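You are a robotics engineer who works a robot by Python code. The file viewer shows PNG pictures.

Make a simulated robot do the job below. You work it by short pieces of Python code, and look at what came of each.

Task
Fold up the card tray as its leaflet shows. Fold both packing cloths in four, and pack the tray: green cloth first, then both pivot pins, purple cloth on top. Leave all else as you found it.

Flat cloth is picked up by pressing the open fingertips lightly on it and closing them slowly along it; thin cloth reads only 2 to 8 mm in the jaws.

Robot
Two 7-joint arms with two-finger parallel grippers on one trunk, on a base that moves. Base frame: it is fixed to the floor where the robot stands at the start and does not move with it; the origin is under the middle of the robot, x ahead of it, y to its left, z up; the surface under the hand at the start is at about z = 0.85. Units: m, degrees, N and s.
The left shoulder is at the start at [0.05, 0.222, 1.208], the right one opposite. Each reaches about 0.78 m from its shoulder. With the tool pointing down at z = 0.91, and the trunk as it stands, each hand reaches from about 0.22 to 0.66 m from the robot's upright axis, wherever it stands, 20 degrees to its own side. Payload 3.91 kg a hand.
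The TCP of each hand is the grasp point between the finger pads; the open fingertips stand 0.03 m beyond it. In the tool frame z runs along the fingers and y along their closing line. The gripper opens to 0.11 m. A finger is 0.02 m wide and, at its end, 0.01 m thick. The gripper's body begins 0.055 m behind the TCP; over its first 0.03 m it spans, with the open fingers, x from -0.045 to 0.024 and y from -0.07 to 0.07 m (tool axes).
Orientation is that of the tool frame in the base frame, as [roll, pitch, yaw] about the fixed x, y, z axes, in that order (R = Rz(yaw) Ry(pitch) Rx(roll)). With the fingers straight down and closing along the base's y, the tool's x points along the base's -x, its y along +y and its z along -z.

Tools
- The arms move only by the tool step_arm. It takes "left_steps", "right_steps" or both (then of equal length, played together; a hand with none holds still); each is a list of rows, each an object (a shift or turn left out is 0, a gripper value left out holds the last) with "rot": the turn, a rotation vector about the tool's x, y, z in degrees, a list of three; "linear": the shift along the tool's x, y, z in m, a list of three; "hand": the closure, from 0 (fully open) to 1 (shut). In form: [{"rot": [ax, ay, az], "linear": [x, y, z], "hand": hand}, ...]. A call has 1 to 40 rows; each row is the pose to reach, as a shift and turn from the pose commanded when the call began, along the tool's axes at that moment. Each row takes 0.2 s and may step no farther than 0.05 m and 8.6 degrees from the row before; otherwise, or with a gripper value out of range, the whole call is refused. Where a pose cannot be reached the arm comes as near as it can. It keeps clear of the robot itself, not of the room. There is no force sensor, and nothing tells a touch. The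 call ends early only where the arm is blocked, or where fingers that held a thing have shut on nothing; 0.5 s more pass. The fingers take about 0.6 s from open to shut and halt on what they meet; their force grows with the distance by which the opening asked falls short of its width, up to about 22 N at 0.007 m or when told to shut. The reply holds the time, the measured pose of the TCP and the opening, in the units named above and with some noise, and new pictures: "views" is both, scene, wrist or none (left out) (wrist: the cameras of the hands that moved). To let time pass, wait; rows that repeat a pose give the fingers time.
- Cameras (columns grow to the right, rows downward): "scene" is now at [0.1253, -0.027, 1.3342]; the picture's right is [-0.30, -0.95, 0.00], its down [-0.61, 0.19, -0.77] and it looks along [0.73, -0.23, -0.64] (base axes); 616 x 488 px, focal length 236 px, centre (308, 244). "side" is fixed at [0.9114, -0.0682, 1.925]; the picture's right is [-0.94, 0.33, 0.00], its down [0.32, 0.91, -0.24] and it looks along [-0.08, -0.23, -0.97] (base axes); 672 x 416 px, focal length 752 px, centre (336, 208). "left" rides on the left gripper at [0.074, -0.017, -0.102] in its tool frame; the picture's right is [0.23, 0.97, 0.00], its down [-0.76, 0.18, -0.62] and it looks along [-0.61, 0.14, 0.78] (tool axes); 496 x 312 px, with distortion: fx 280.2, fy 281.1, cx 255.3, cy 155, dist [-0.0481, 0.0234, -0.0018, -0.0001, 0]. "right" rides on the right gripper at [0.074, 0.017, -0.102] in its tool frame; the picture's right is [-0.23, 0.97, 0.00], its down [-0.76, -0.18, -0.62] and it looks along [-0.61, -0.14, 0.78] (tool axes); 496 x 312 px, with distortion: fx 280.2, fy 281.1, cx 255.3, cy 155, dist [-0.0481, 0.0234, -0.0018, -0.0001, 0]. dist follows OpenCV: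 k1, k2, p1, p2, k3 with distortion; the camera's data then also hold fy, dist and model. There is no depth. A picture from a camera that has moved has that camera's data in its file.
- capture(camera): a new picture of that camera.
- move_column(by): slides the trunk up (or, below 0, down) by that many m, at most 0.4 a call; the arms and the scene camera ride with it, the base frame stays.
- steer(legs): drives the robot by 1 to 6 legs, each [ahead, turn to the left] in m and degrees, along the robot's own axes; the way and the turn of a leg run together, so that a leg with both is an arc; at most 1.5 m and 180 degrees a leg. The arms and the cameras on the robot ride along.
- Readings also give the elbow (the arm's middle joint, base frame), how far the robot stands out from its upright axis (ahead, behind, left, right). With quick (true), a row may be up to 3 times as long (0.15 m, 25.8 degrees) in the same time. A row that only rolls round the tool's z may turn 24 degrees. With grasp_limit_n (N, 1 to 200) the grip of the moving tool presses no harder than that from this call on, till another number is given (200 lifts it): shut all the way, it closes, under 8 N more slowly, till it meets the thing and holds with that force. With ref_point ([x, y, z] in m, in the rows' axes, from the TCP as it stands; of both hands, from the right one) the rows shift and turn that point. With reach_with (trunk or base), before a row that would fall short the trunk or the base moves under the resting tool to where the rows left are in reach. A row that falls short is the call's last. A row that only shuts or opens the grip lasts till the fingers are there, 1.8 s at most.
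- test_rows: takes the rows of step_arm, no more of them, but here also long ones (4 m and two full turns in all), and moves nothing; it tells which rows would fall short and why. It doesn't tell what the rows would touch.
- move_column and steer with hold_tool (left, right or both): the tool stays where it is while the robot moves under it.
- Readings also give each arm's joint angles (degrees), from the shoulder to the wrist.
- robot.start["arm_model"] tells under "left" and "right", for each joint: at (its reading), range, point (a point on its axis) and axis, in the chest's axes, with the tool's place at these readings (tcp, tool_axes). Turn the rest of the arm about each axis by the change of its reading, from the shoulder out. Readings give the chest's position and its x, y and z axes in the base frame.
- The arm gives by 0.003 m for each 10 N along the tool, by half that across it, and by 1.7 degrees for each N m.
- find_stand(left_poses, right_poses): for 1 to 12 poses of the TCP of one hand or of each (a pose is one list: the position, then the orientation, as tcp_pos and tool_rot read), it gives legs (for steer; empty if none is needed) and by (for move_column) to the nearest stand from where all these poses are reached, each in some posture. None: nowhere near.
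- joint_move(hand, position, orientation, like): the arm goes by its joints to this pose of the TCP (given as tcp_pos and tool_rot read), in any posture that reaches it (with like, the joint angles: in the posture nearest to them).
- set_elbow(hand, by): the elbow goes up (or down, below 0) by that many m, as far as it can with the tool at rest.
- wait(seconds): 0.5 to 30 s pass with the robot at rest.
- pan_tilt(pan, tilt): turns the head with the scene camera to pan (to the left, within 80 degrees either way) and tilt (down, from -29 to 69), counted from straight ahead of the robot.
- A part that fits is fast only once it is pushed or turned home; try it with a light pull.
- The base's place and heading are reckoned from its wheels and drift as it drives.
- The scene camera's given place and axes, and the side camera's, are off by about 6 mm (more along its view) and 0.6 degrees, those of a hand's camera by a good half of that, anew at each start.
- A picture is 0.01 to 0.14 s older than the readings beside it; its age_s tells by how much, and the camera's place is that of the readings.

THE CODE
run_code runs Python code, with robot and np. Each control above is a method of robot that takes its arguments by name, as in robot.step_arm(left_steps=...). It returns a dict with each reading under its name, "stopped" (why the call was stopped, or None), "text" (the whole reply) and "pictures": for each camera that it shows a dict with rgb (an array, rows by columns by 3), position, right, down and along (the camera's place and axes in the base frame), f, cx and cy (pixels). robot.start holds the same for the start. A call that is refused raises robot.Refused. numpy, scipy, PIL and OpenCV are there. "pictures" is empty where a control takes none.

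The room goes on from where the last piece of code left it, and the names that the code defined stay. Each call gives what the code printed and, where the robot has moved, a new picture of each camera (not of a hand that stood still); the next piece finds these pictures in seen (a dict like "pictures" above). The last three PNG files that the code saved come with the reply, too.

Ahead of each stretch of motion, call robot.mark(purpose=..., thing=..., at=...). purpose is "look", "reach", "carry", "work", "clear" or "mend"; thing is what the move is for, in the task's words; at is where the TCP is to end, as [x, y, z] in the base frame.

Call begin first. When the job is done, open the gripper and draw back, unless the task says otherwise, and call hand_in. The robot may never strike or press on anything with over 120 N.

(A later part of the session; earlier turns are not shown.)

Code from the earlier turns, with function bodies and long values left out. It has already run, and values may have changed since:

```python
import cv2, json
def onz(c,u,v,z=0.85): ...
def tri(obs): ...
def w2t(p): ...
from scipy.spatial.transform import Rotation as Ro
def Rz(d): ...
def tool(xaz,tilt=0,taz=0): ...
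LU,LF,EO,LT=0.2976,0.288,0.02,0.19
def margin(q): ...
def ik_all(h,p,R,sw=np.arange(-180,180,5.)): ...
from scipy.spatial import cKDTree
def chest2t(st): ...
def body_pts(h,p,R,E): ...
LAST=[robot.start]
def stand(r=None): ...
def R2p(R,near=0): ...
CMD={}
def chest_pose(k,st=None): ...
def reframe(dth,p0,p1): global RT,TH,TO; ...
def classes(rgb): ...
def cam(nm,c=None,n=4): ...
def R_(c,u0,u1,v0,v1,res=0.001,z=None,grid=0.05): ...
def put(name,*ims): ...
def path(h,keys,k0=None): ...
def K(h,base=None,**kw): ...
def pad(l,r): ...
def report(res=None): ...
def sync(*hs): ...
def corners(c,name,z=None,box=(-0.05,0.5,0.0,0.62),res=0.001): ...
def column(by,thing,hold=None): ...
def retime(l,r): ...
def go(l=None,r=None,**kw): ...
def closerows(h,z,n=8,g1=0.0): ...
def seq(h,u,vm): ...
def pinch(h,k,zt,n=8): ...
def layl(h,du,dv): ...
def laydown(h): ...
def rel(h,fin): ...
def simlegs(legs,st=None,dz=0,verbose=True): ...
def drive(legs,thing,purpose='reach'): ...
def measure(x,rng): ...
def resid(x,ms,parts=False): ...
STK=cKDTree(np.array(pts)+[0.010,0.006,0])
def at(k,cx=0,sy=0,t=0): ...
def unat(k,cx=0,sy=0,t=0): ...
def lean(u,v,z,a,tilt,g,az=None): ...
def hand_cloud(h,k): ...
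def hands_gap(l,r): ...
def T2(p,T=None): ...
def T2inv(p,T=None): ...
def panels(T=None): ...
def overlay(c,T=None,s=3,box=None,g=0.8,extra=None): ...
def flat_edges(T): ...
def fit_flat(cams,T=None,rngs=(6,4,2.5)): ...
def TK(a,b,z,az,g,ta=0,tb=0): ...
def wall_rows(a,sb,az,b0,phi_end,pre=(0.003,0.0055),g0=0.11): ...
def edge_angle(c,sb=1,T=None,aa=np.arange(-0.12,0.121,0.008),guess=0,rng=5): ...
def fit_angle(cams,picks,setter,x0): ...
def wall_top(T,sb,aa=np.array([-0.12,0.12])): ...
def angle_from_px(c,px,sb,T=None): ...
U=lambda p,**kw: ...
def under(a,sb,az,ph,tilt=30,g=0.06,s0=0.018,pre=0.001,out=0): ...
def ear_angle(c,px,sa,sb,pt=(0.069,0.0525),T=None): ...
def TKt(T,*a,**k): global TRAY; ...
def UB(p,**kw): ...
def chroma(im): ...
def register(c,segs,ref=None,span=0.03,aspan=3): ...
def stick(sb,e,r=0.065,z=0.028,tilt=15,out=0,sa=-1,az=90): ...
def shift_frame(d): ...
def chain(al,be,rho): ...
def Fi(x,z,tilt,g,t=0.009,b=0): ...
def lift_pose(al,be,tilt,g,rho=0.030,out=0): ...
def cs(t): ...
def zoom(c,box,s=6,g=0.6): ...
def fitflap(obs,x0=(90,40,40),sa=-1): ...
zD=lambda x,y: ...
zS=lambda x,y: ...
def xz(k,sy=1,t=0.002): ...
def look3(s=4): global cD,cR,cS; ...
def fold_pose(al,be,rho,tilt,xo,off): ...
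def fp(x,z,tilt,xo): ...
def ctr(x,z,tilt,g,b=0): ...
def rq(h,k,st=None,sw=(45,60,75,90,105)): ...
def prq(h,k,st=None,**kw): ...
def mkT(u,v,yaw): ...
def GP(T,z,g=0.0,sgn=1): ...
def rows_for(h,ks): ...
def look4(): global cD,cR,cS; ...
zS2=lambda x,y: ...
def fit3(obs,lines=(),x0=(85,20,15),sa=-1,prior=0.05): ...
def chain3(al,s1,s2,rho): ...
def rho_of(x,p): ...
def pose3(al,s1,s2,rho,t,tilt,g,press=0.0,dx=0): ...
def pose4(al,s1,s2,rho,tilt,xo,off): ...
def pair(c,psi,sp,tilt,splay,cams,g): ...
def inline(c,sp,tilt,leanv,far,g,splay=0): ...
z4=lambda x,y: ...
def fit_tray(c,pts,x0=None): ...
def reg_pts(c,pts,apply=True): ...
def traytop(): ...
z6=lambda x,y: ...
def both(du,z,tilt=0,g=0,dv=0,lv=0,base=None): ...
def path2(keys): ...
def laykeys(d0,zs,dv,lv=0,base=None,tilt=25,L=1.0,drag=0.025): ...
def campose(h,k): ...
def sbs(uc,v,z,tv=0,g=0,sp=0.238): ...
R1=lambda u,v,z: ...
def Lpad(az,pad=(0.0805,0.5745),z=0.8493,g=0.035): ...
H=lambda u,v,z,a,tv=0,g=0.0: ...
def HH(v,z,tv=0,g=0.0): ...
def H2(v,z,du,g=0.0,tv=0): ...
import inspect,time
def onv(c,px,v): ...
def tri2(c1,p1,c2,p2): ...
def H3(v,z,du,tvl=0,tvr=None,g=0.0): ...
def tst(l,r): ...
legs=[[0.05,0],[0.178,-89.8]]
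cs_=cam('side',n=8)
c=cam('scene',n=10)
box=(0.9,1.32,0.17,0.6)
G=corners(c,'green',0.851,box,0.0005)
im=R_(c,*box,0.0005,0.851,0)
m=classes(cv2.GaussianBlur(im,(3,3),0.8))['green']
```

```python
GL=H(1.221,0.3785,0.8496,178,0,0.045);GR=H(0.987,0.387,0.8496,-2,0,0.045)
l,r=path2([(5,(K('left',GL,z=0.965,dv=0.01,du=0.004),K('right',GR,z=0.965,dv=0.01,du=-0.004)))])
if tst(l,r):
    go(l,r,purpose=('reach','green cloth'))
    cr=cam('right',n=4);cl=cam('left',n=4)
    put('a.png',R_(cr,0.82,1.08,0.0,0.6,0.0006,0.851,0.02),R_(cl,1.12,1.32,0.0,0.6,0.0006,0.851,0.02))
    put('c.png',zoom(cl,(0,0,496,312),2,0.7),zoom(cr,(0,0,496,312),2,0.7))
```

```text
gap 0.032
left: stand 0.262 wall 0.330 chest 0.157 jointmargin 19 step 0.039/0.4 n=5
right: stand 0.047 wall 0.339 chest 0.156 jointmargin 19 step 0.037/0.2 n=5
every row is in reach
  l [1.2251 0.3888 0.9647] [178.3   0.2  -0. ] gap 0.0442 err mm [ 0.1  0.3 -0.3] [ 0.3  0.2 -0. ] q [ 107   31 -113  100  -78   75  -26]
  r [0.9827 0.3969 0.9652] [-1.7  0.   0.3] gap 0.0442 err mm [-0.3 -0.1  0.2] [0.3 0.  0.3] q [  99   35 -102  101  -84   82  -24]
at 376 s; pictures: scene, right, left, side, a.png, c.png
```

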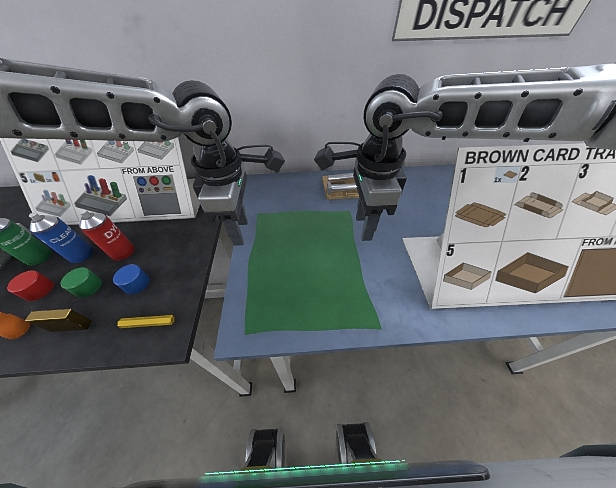

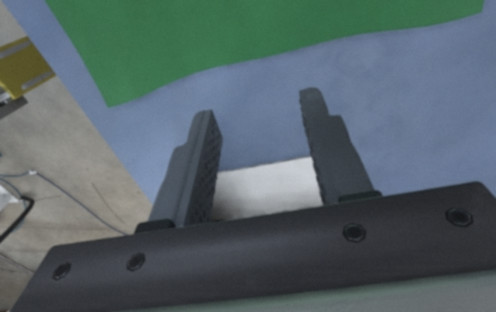

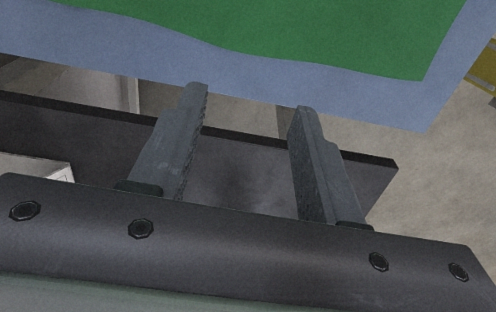

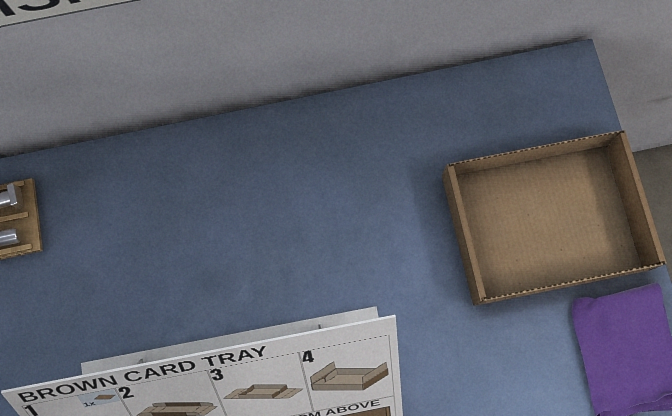

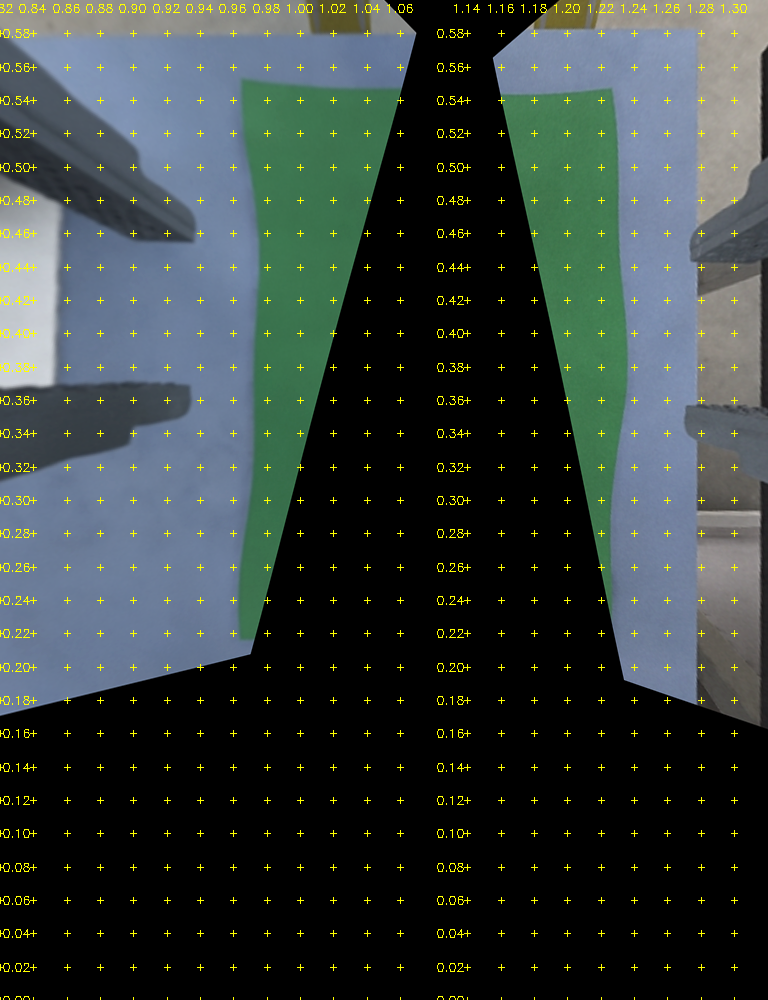

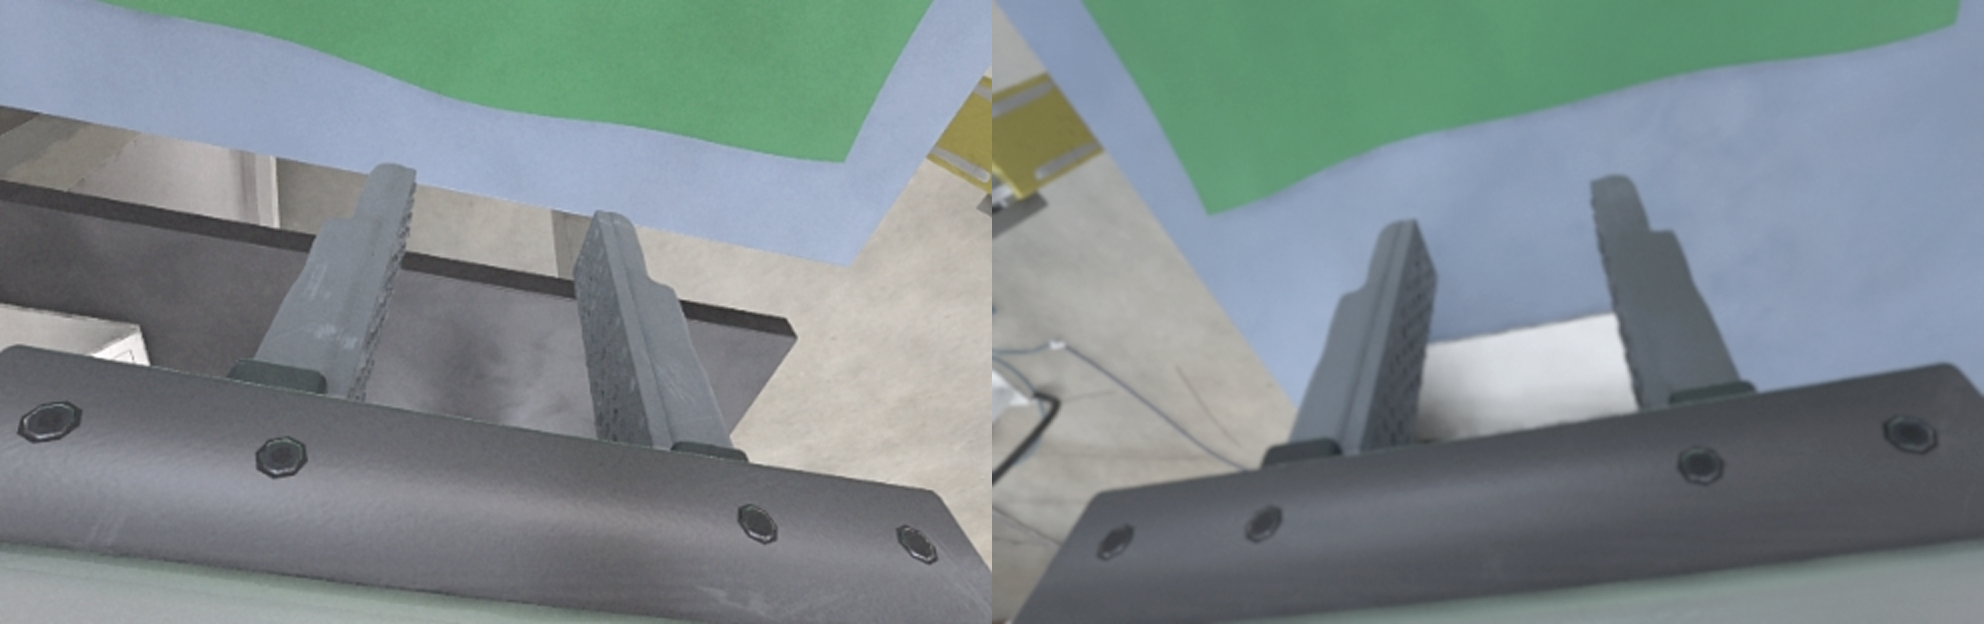

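```python
GL=H(1.221,0.379,0.8496,178,0,0.045);GR=H(0.988,0.3865,0.8496,-2,0,0.045)
l,r=path2([(4,(K('left',GL,z=0.868),K('right',GR,z=0.868))),(2,(GL,GR))])
l=np.vstack([l,[K('left',GL,g=0.045*(1-i/8)) for i in range(1,9)]]);r=np.vstack([r,[K('right',GR,g=0.045*(1-i/8)) for i in range(1,9)]])
ok=tst(l,r)
q=LAST[0]['right_elbow'];print(w2t(q))
for s in(60,75,90): prq('right',GR,sw=(s,))
```

```text
gap 0.023
left: stand 0.261 wall 0.321 chest 0.193 jointmargin 26 step 0.033/0.0 n=14
right: stand 0.013 wall 0.329 chest 0.195 jointmargin 26 step 0.033/0.0 n=14
every row is in reach
[0.7349 0.5393 1.224 ]
   r [ 0.988  0.386  0.85  -2.   ] m15 sw60 q[  53   28  -61   94 -122  100  -34] stand0.013 wall0.329 chest0.195
   r [ 0.988  0.386  0.85  -2.   ] m24 sw75 q[  64   31  -77   94 -112   90  -29] stand0.013 wall0.329 chest0.214
   r [ 0.988  0.386  0.85  -2.   ] m35 sw90 q[  77   32  -95   94 -102   79  -26] stand0.018 wall0.329 chest0.224
at 376 s; pictures: scene, side
```

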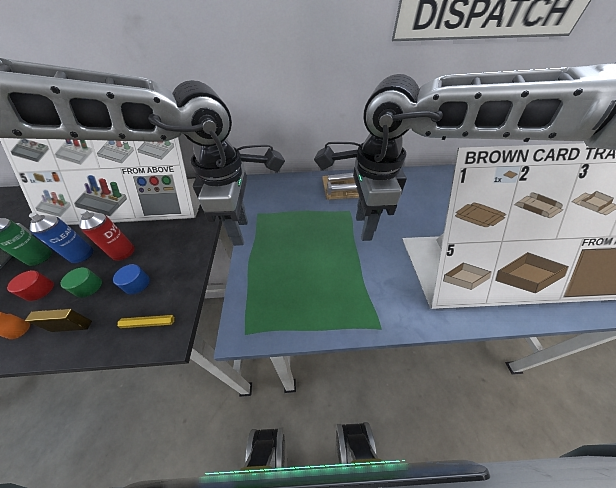

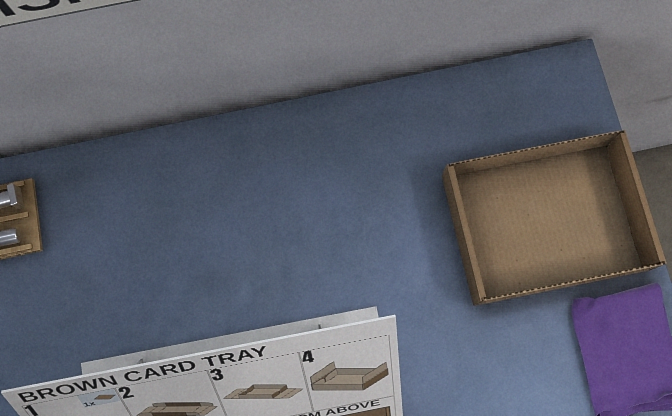

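```python
c=cam('scene',n=4)
put('a.png',zoom(c,(420,120,500,180),10,0.8),zoom(cs_,(0,356,60,416),10,0.8))
print(STK.data.min(0),STK.data.max(0))
P,e=tri([(c,459.5,147.5),(cs_,2,391)]);print(P,e)
st=stand();p,R=chest_pose(GR,st);Rc,tc=chest2t(st)
for s in(75,90,100):
    a=max([a for a in ik_all('right',p,R,[s]) if a[1][5]>0],key=lambda a:margin(a[1]))
    B,ra=body_pts('right',p,R,a[2]);B=B@Rc.T+tc;d,i=STK.query(B);j=np.argmin(d-ra);print(s,j,B[j],ra[j],STK.data[i[j]],d[j],'elbow',Rc@a[2]+tc,'to P',(np.linalg.norm(B-P,axis=1)-ra).min())
```

```text
[0.428 0.351 0.85 ] [0.86  0.526 1.115]
[0.8474 0.3709 1.1134] [array([0.3, 0.2]), array([-0.5, -0.3])]
75 12 [0.8813 0.4606 1.0727] 0.045 [0.86   0.4132 1.0466] 0.05814309922098768 elbow [0.751  0.5511 1.0766] to P 0.05724165774167013
90 12 [0.8798 0.4537 1.0951] 0.045 [0.86   0.4034 1.0637] 0.06252075316571576 elbow [0.7475 0.5358 1.1264] to P 0.04577170886766073
100 13 [0.9086 0.434  1.1   ] 0.045 [0.86   0.3936 1.0808] 0.0660513044198975 elbow [0.7527 0.5273 1.1598] to P 0.04131751051519876
at 376 s; pictures: a.png
```

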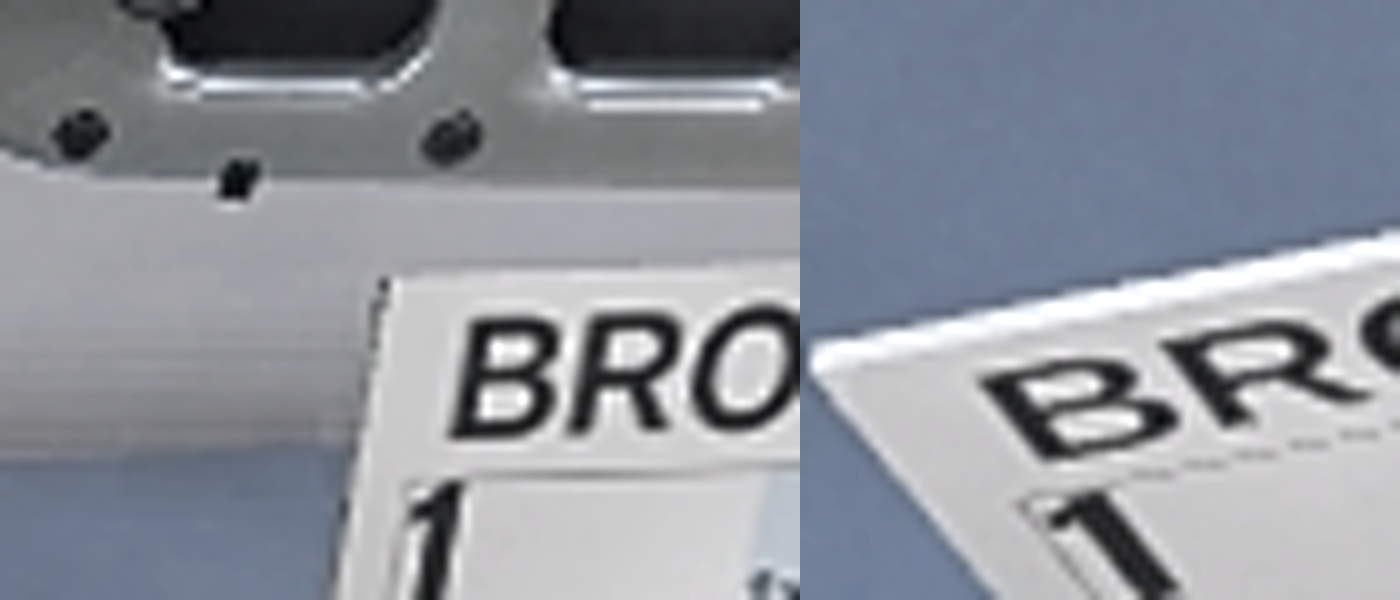

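```python
D=STK.data.copy();D[:,0]=0.428+(D[:,0]-0.428)*(0.849-0.428)/(0.86-0.428);STK=cKDTree(D)
prq('right',GR,sw=(90,))
for du_ in(0,0.03):
  for tv in(0,10,20):
    for v in(0.42,0.45):
        k=K('right',GR,du=du_,v=v,z=0.862,tv=tv);b=[rq('right',k,sw=(s,)) for s in(80,95)];print(du_,tv,v,[round(x[3][0],3) for x in b],[int(x[0]) for x in b])
```

```text
r [ 0.988  0.386  0.85  -2.   ] m35 sw90 q[  77   32  -95   94 -102   79  -26] stand0.022 wall0.329 chest0.224
0 0 0.42 [np.float64(0.038), np.float64(0.043)] [26, 38]
0 0 0.45 [np.float64(0.053), np.float64(0.057)] [26, 33]
0 10 0.42 [np.float64(0.019), np.float64(0.025)] [22, 33]
0 10 0.45 [np.float64(0.033), np.float64(0.039)] [22, 34]
0 20 0.42 [np.float64(0.007), np.float64(0.01)] [17, 27]
0 20 0.45 [np.float64(0.014), np.float64(0.019)] [18, 28]
0.03 0 0.42 [np.float64(0.044), np.float64(0.05)] [26, 38]
0.03 0 0.45 [np.float64(0.056), np.float64(0.063)] [26, 35]
0.03 10 0.42 [np.float64(0.029), np.float64(0.036)] [23, 33]
0.03 10 0.45 [np.float64(0.04), np.float64(0.047)] [23, 34]
0.03 20 0.42 [np.float64(0.018), np.float64(0.023)] [18, 27]
0.03 20 0.45 [np.float64(0.024), np.float64(0.031)] [19, 29]
at 376 s; pictures: none, as the robot has not moved
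```

```python
go(l,r,purpose=('reach','green cloth'))
cr=cam('right',n=2);cl=cam('left',n=2)
print(w2t(LAST[0]['right_elbow']))
put('c.png',zoom(cl,(100,0,400,220),3,0.7),zoom(cr,(100,0,400,220),3,0.7))
```

```text
l [1.2196 0.3783 0.8518] [177.8  -0.2  -0.4] gap 0.0026 err mm [-1.4 -0.7  2.2] [-0.2 -0.2 -0.4] q [  94   26 -118   93  -88   64  -26]
  r [0.9891 0.3861 0.8513] [-1.8  0.3  0.1] gap 0.0026 err mm [ 1.1 -0.4  1.7] [0.2 0.3 0.1] q [  87   30 -108   93  -93   70  -25]
[0.7549 0.5261 1.169 ]
at 381 s; pictures: scene, right, left, side, c.png
```

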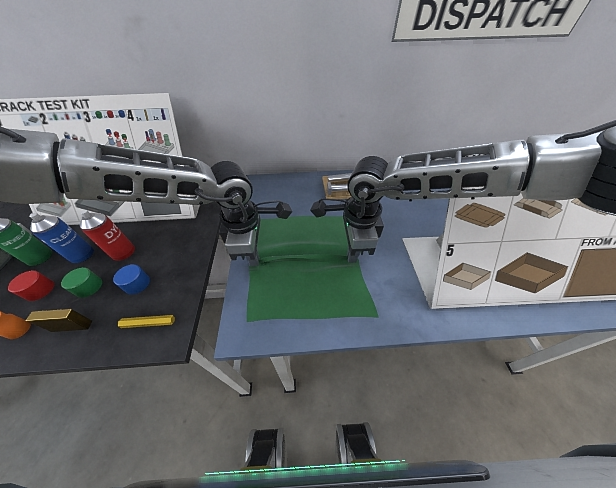

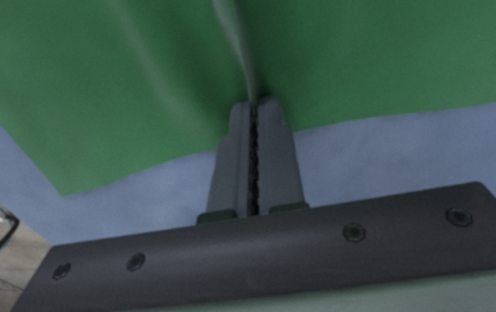

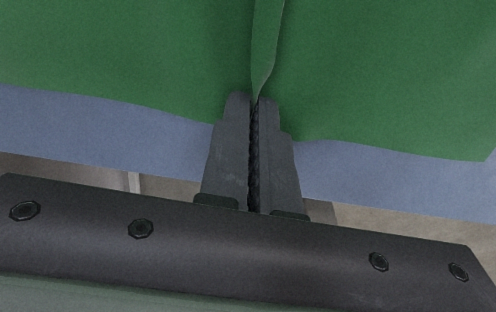

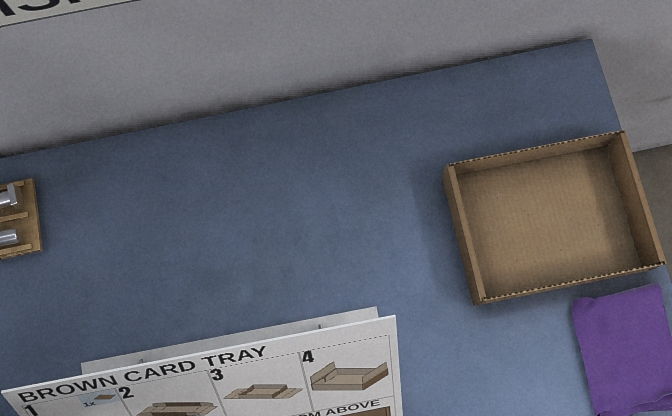

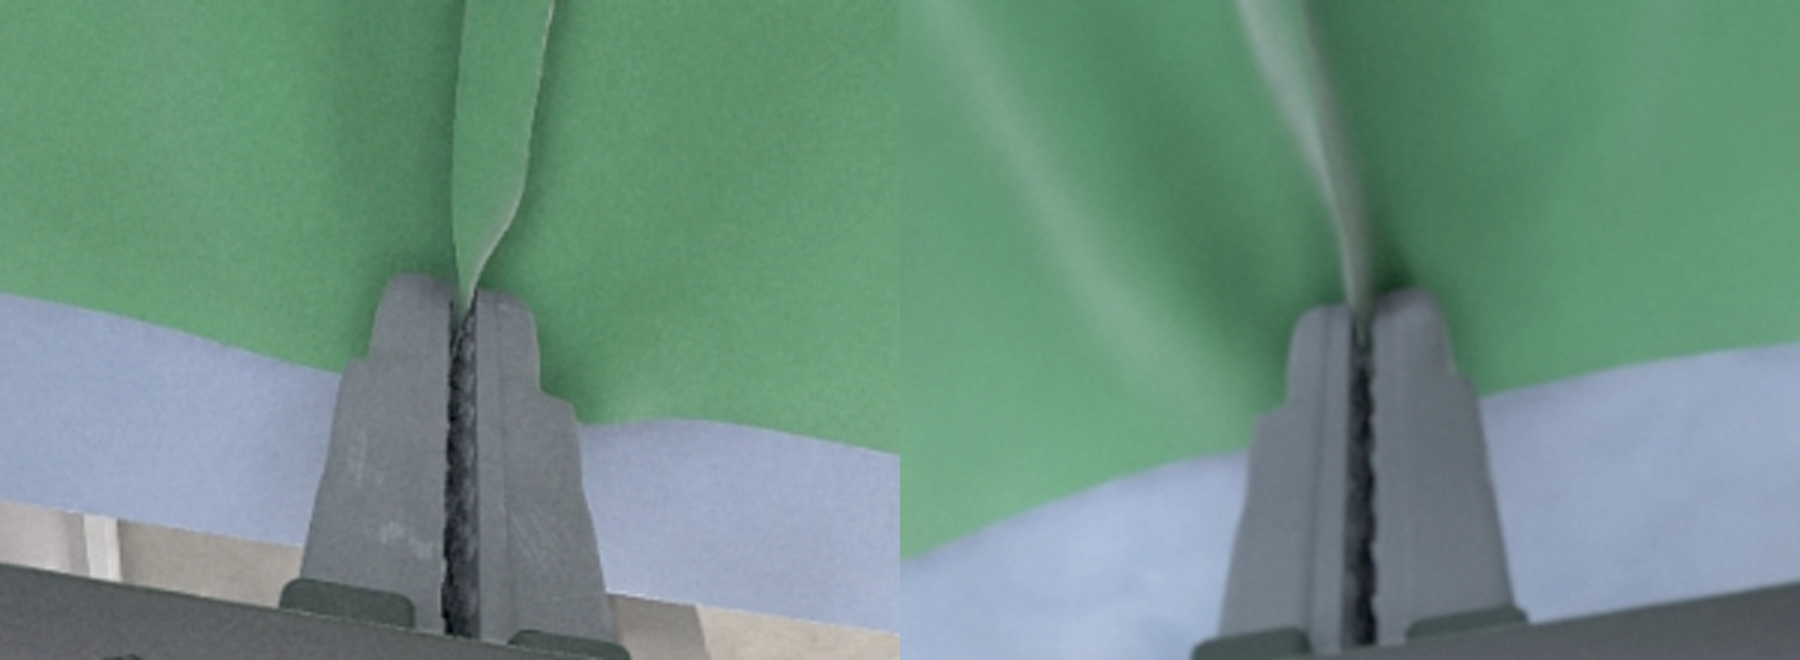

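```python
S_=lambda uc,v,z,tv=0,g=0:sbs(uc,v,z,tv,g,0.234)
print(S_(1.13,0.6,1.0))
l,r=path2([(3,(K('left',z=0.92,dv=0.002,du=0.003),K('right',z=0.92,dv=0.0,du=0.003))),(3,S_(1.115,0.40,1.005)),(3,S_(1.128,0.50,1.028,5)),(4,S_(1.13,0.622,1.015,12)),(3,S_(1.13,0.625,0.94,14)),(3,S_(1.13,0.555,0.905,14)),(3,S_(1.13,0.475,0.875,14)),(3,S_(1.13,0.432,0.861,14))])
if tst(l,r):
    go(l,r,purpose=('work','green cloth'))
    c=cam('scene',n=4);cr=cam('right',n=3);cl=cam('left',n=3)
    put('a.png',zoom(c,(200,230,420,370),6,0.6))
    put('b.png',R_(c,0.95,1.32,0.35,0.62,0.0005,0.853))
    put('c.png',zoom(cl,(0,0,496,312),2,0.7),zoom(cr,(0,0,496,312),2,0.7))
```

```text
(array([  1.247,   0.6  ,   1.   , 180.   ,   0.   ,   0.   ,   0.   ]), array([1.013, 0.6  , 1.   , 0.   , 0.   , 0.   , 0.   ]))
gap 0.023
left: stand 0.273 wall 0.321 chest 0.037 jointmargin 2 step 0.039/2.1 n=25
right: stand 0.022 wall 0.329 chest 0.041 jointmargin 6 step 0.040/2.1 n=25
every row is in reach
  l [1.2464 0.4321 0.8608] [179.9   0.1  13.8] gap 0.0026 err mm [-0.6  0.1 -0.2] [-0.1  0.1 -0.2] q [  94   31 -117   94  -76   71  -32]
  r [1.0129 0.4316 0.8609] [-0.   0.1 14. ] gap 0.0026 err mm [-0.1 -0.4 -0.1] [-0.   0.1 -0. ] q [  87   25 -108   90  -80   77  -30]
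at 386 s; pictures: scene, right, left, side, a.png, b.png, c.png
```

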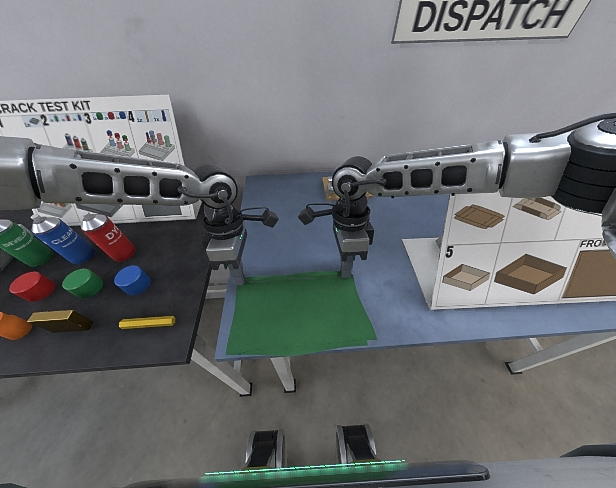

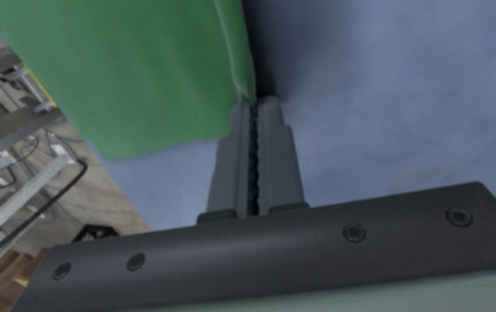

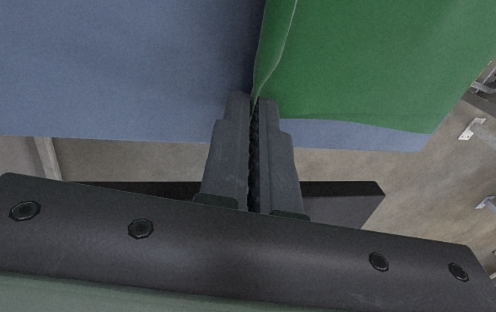

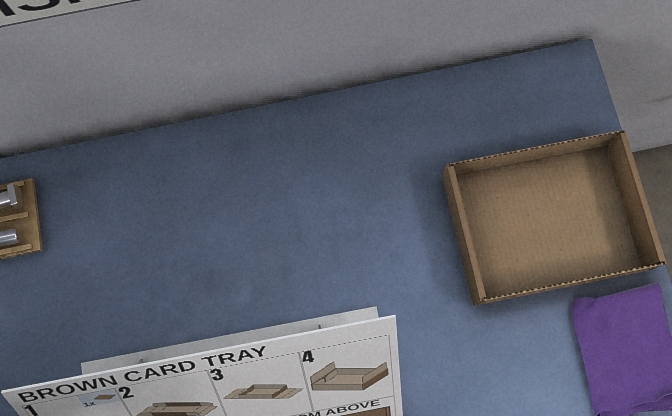

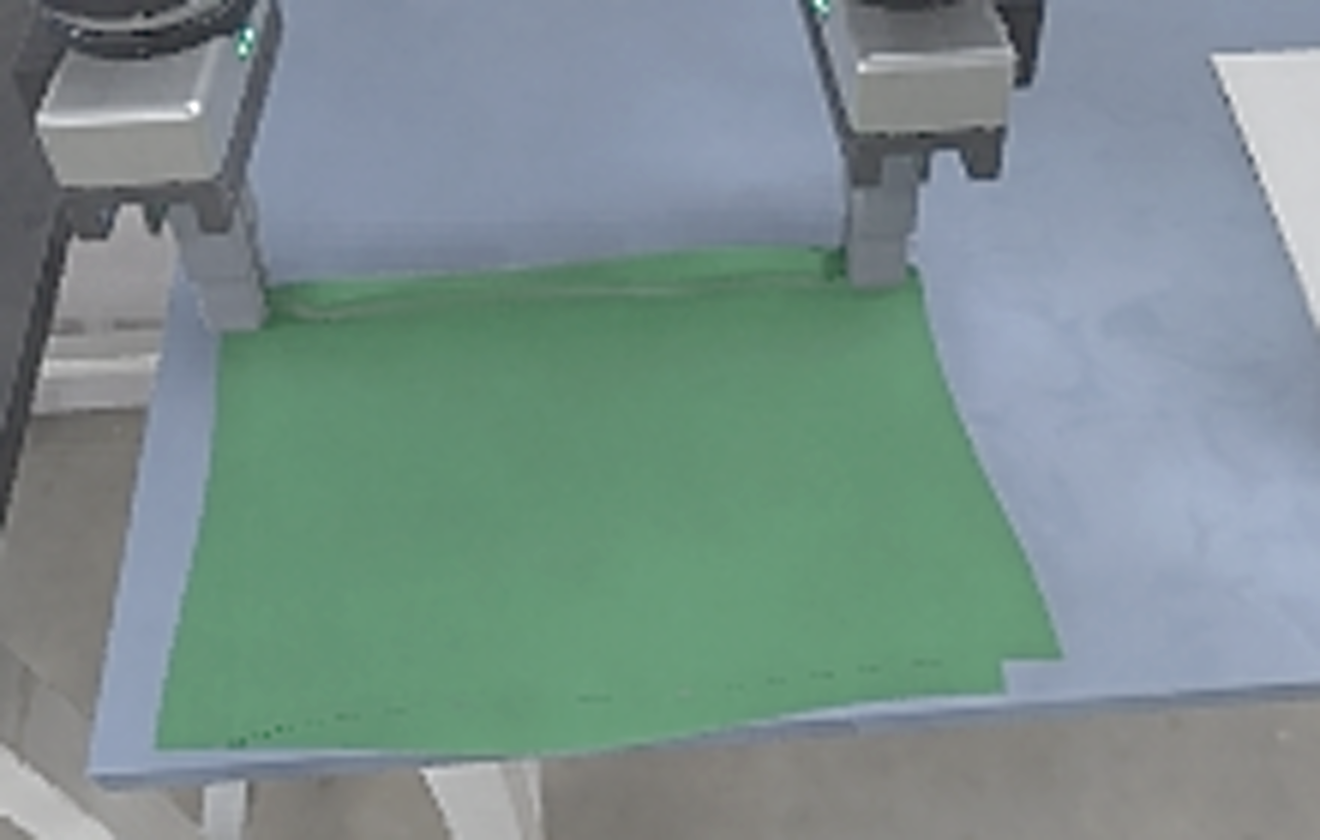

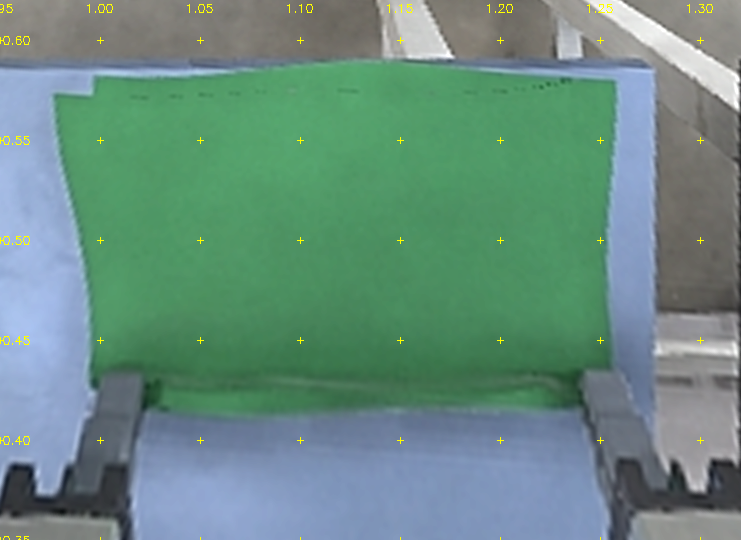

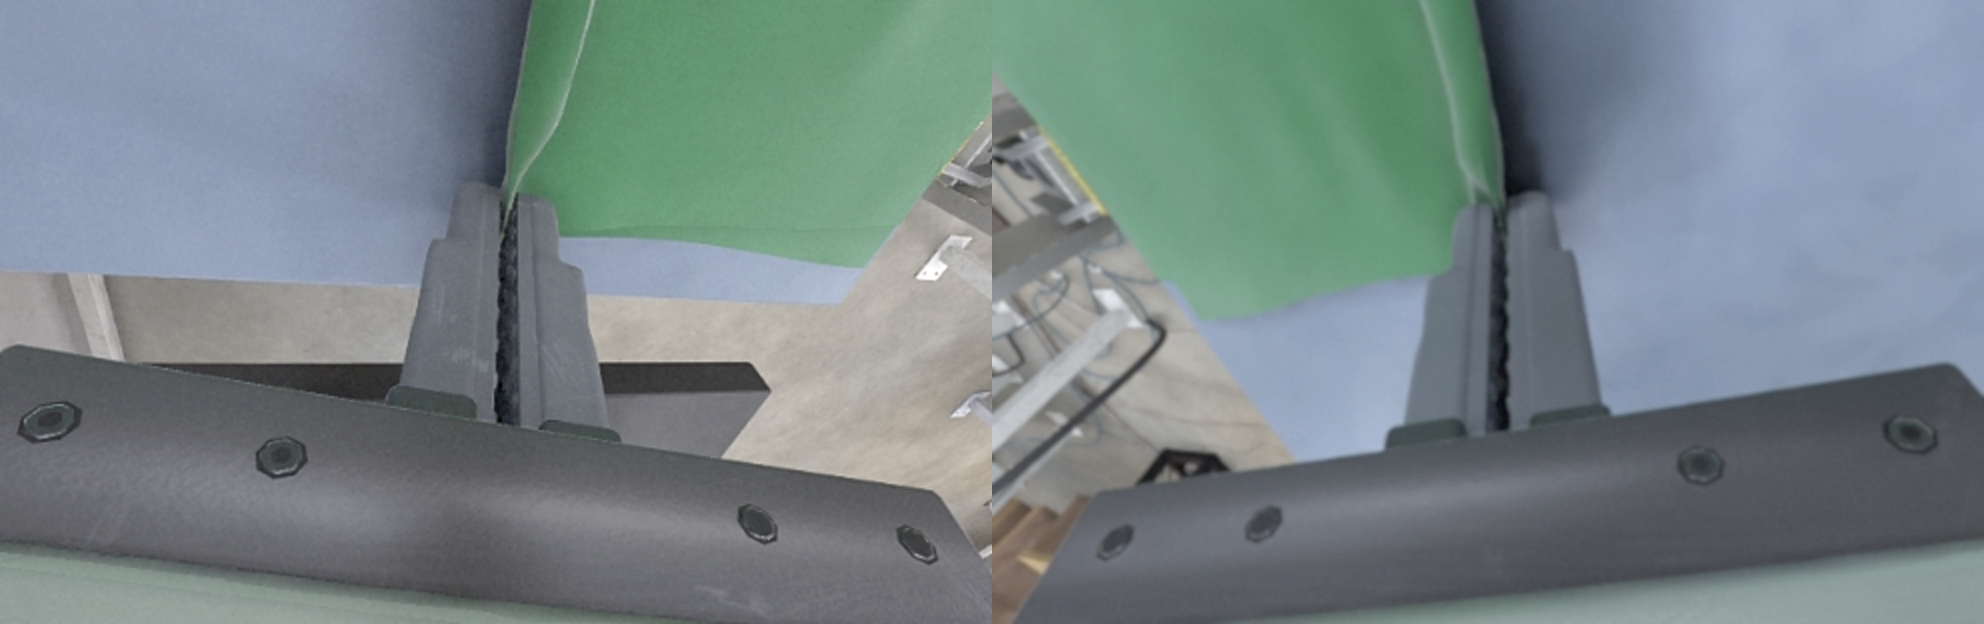

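```python
a=S_(1.13,0.422,0.860,12);b=S_(1.13,0.409,0.862,12,0.03);d=S_(1.13,0.402,0.905,8,0.04)
l=path('left',[(2,a[0]),(3,b[0]),(3,d[0]),(11,H(1.245,0.555,0.94,92,0,0.045))])
r=path('right',[(2,a[1]),(3,b[1]),(3,d[1]),(11,H(1.02,0.43,0.94,-88,0,0.045))])
if tst(l,r):
    go(l,r,purpose=('clear','green cloth'))
    c=cam('scene',n=8);cr=cam('right',n=3);cl=cam('left',n=3)
    put('a.png',zoom(c,(200,230,420,370),6,0.6))
    put('b.png',R_(c,0.95,1.32,0.35,0.62,0.0005,0.853))
    put('c.png',zoom(cl,(0,0,496,312),2,0.7),zoom(cr,(0,0,496,312),2,0.7))
```

```text
gap 0.02
left: stand 0.294 wall 0.324 chest 0.055 jointmargin 6 step 0.019/8.2 n=21
right: stand 0.022 wall 0.324 chest 0.187 jointmargin 27 step 0.019/8.2 n=21
every row is in reach
  l [1.2451 0.5548 0.9405] [92.1 -0.1 -0.1] gap 0.0442 err mm [ 0.1 -0.2  0.5] [ 0.1 -0.1 -0.1] q [ 107   42 -115  138  -92   72  -83]
  r [1.02   0.4303 0.9401] [-87.8  -0.    0.2] gap 0.0435 err mm [0.  0.3 0.1] [ 0.2 -0.   0.2] q [ 100   30 -108  106  -85   76   72]
at 391 s; pictures: scene, right, left, side, a.png, b.png, c.png
```

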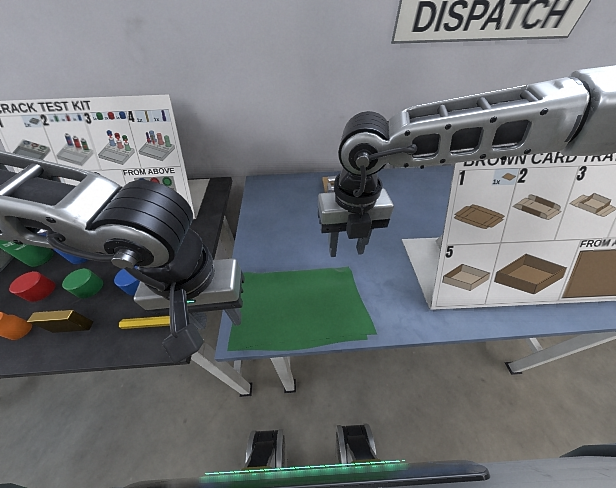

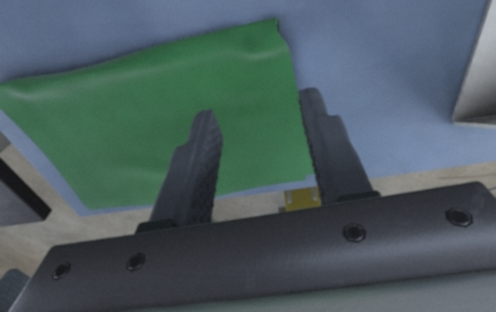

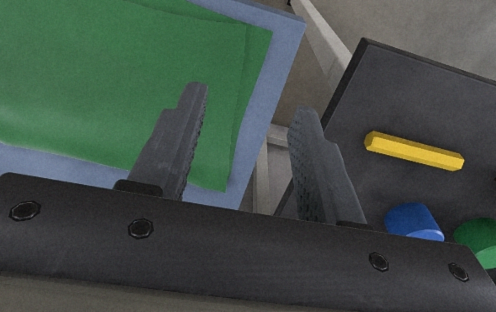

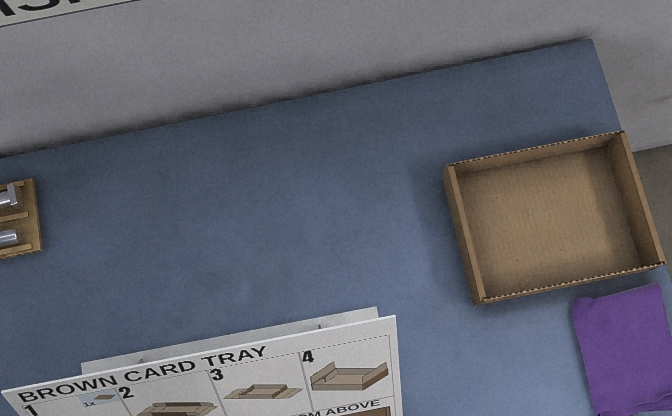

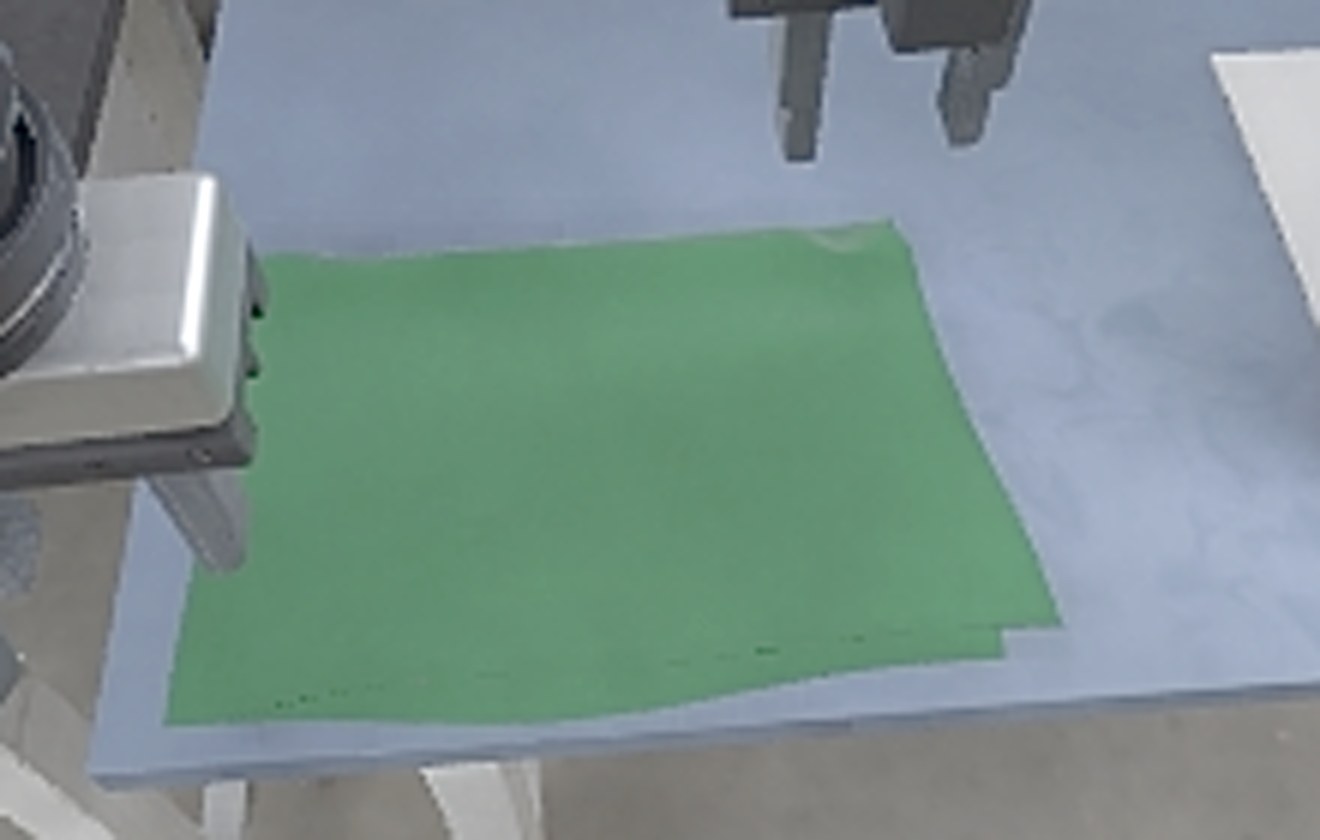

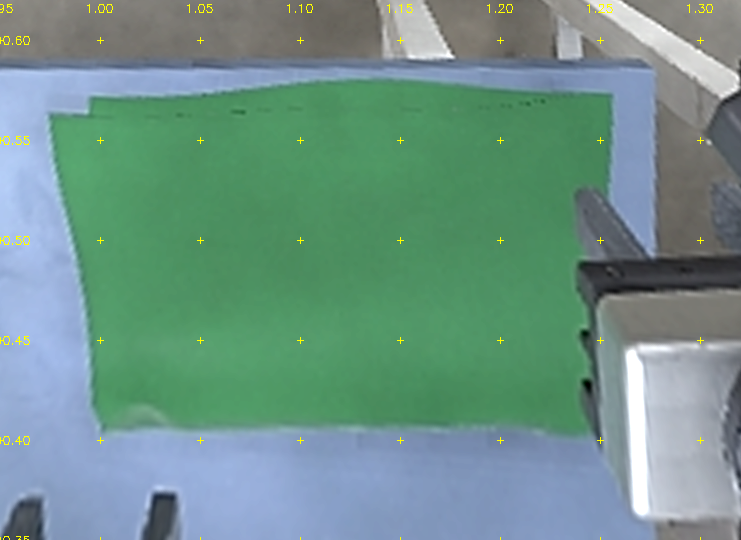

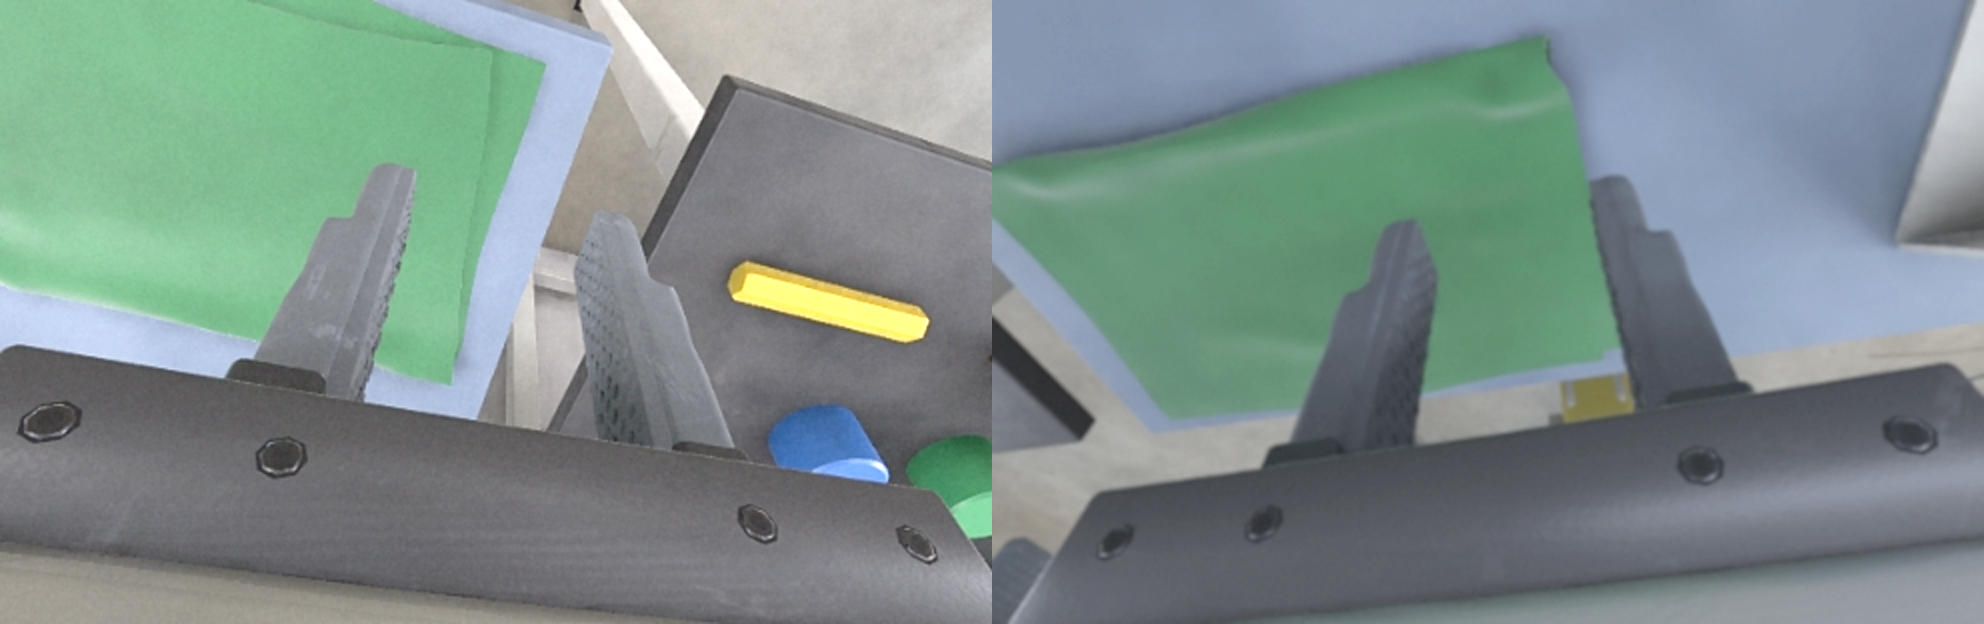

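```python
def tray_cloud():
    P=[]
    for z in np.arange(0.01,0.0601,0.005):
        for x in np.arange(-0.1295,0.13,0.004):
            for y in(-0.0985,-0.0955,0.0955,0.0985): P.append(T2([x,y,z]))
        for y in np.arange(-0.0985,0.099,0.004):
            for x in(-0.1295,-0.124,-0.119,0.119,0.124,0.1295): P.append(T2([x,y,z]))
    return np.array(P)
TRK=cKDTree(tray_cloud());print(TRK.data.min(0),TRK.data.max(0))
def tray_gap(h,ks): return min(TRK.query(hand_cloud(h,k))[0].min() for k in np.atleast_2d(ks))
def IL(u,v,z,tilt,lv,g=0.0,sp=0.124,yaw=-1.25):
    o=[]
    for s,az in((1,90),(-1,-90)):
        R=Rz(yaw)@Ro.from_rotvec([0,-np.radians(tilt),0]).as_matrix()@Ro.from_rotvec([-np.radians(lv),0,0]).as_matrix()@tool(az)
        p=np.array([u,v,z])+Rz(yaw)@[0,s*sp/2,0];o.append(np.r_[p,R2p(R,az),g])
    return o
for lv in(0,10,15,20,25):
    for tilt in(-10,-20):
        for z in(0.868,0.88):
            a=IL(0.205,0.272,z,tilt,lv,0.03);print(lv,tilt,z,round(tray_gap('left',a[0]),3),round(tray_gap('right',a[1]),3),round(hands_gap(*a),3))
```

```text
[0.0319 0.1735 0.861 ] [0.2951 0.376  0.911 ]
0 -10 0.868 0.025 0.022 0.034
0 -10 0.88 0.025 0.022 0.034
0 -20 0.868 0.015 0.015 0.034
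0 -20 0.88 0.025 0.022 0.034
10 -10 0.868 0.017 0.02 0.032
10 -10 0.88 0.019 0.022 0.032
10 -20 0.868 0.009 0.006 0.032
10 -20 0.88 0.017 0.017 0.032
15 -10 0.868 0.012 0.014 0.03
15 -10 0.88 0.015 0.022 0.03
15 -20 0.868 0.01 0.002 0.03
15 -20 0.88 0.013 0.011 0.03
20 -10 0.868 0.007 0.009 0.026
20 -10 0.88 0.011 0.021 0.026
20 -20 0.868 0.005 0.002 0.026
20 -20 0.88 0.01 0.006 0.026
25 -10 0.868 0.002 0.003 0.023
25 -10 0.88 0.007 0.014 0.023
25 -20 0.868 0.002 0.003 0.023
25 -20 0.88 0.006 0.002 0.023
at 391 s; pictures: none, as the robot has not moved
```

```python
def score(st,lv,tilt):
    m=99;sc=9;ch=9;wl=9
    for a in [IL(-0.015,0.272,1.04,0,lv),IL(-0.015,0.272,0.965,0,lv),IL(0.205,0.272,0.872,tilt,lv)]:
        for h,k in zip(('left','right'),a):
            b=rq(h,k,st,sw=(75,95))
            if b is None: return None
            m=min(m,b[0]);sc=min(sc,b[3][0]);wl=min(wl,b[3][1]);ch=min(ch,b[4])
            p,R=chest_pose(k,st);W=p-LT*R[:,2];d=np.linalg.norm(W-[0.05,0.2222*(1 if h=='left' else -1),0]);score.d[h]=max(score.d.get(h,0),d)
    return m,sc,wl,ch
t0=time.time();out=[]
for u in(0.02,0.06,0.10,0.14):
    for hd in(-90,-82,-74):
        for lv in(10,15):
            score.d={};s=score((u,0.83,hd,1.187),lv,-10)
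            if s: print(u,hd,lv,np.round(s,3),{k:round(v,3) for k,v in score.d.items()})
print(time.time()-t0)
```

```text
0.1 -74 15 [-11.803   0.073   0.166   0.108] {'left': np.float64(0.569), 'right': np.float64(0.578)}
0.14 -82 15 [-9.253  0.057  0.166  0.116] {'left': np.float64(0.57), 'right': np.float64(0.587)}
0.1826784610748291
at 391 s; pictures: none, as the robot has not moved
```

```python
def ps(st,a):
    o=[]
    for h,k in zip(('left','right'),a):
        b=rq(h,k,st,sw=(80,95))
        if b is None: return (-99,0,9,9)
        p,R=chest_pose(k,st);W=p-LT*R[:,2];d=np.linalg.norm(W-[0.05,0.2222*(1 if h=='left' else -1),0]);o.append((b[0],b[3][0],d))
    return (min(o[0][0],o[1][0]),min(o[0][1],o[1][1]),o[0][2],o[1][2])
res=[]
for u in(0.04,0.07,0.10,0.13,0.16):
  for hd in(-90,-85,-80,-75,-70,-65):
    for zc in(1.187,1.13):
        st=(u,0.825,hd,zc)
        A=[ps(st,a) for a in(IL(-0.012,0.272,1.04,-15,25),IL(-0.012,0.272,0.965,-20,25),IL(0.09,0.272,0.92,-14,20),IL(0.185,0.27,0.872,-5,15))]
        res.append((min(a[0] for a in A),min(a[1] for a in A),st,A))
res.sort(key=lambda x:-x[0])
for x in res[:12]: print(round(x[0]),round(x[1],3),x[2],[tuple(np.round([a[0],a[2],a[3]],3).tolist()) for a in x[3]])
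```

```text
14 0.072 (0.1, 0.825, -80, 1.187) [(14.756, 0.484, 0.463), (17.833, 0.474, 0.468), (30.697, 0.451, 0.522), (14.276, 0.455, 0.577)]
14 0.071 (0.1, 0.825, -80, 1.13) [(14.108, 0.492, 0.472), (17.98, 0.473, 0.467), (25.669, 0.446, 0.518), (17.195, 0.445, 0.569)]
14 0.092 (0.07, 0.825, -75, 1.187) [(14.092, 0.483, 0.454), (17.078, 0.474, 0.46), (29.11, 0.458, 0.517), (17.529, 0.467, 0.574)]
14 0.053 (0.13, 0.825, -85, 1.13) [(14.662, 0.494, 0.483), (18.646, 0.474, 0.477), (27.42, 0.441, 0.524), (13.735, 0.435, 0.573)]
13 0.09 (0.07, 0.825, -75, 1.13) [(13.459, 0.492, 0.463), (17.219, 0.474, 0.459), (24.096, 0.453, 0.513), (20.257, 0.457, 0.567)]
13 0.11 (0.04, 0.825, -70, 1.187) [(13.282, 0.485, 0.446), (16.157, 0.477, 0.453), (27.705, 0.467, 0.514), (20.389, 0.481, 0.573)]
13 0.1 (0.04, 0.825, -70, 1.13) [(12.649, 0.494, 0.456), (16.294, 0.476, 0.452), (22.697, 0.463, 0.51), (23.061, 0.472, 0.565)]
10 0.063 (0.13, 0.825, -85, 1.187) [(15.336, 0.486, 0.474), (18.491, 0.474, 0.478), (31.548, 0.446, 0.528), (10.357, 0.445, 0.58)]
10 0.037 (0.16, 0.825, -90, 1.13) [(15.175, 0.498, 0.495), (19.276, 0.476, 0.489), (29.09, 0.438, 0.531), (9.593, 0.427, 0.577)]
9 0.048 (0.16, 0.825, -85, 1.187) [(9.196, 0.505, 0.467), (12.541, 0.494, 0.47), (27.586, 0.461, 0.516), (19.512, 0.456, 0.566)]
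9 0.066 (0.13, 0.825, -80, 1.187) [(8.78, 0.502, 0.454), (12.027, 0.491, 0.458), (26.427, 0.464, 0.508), (23.053, 0.464, 0.561)]
8 0.047 (0.16, 0.825, -85, 1.13) [(8.422, 0.514, 0.475), (12.681, 0.493, 0.469), (27.766, 0.456, 0.511), (21.642, 0.446, 0.558)]
at 391 s; pictures: none, as the robot has not moved
```

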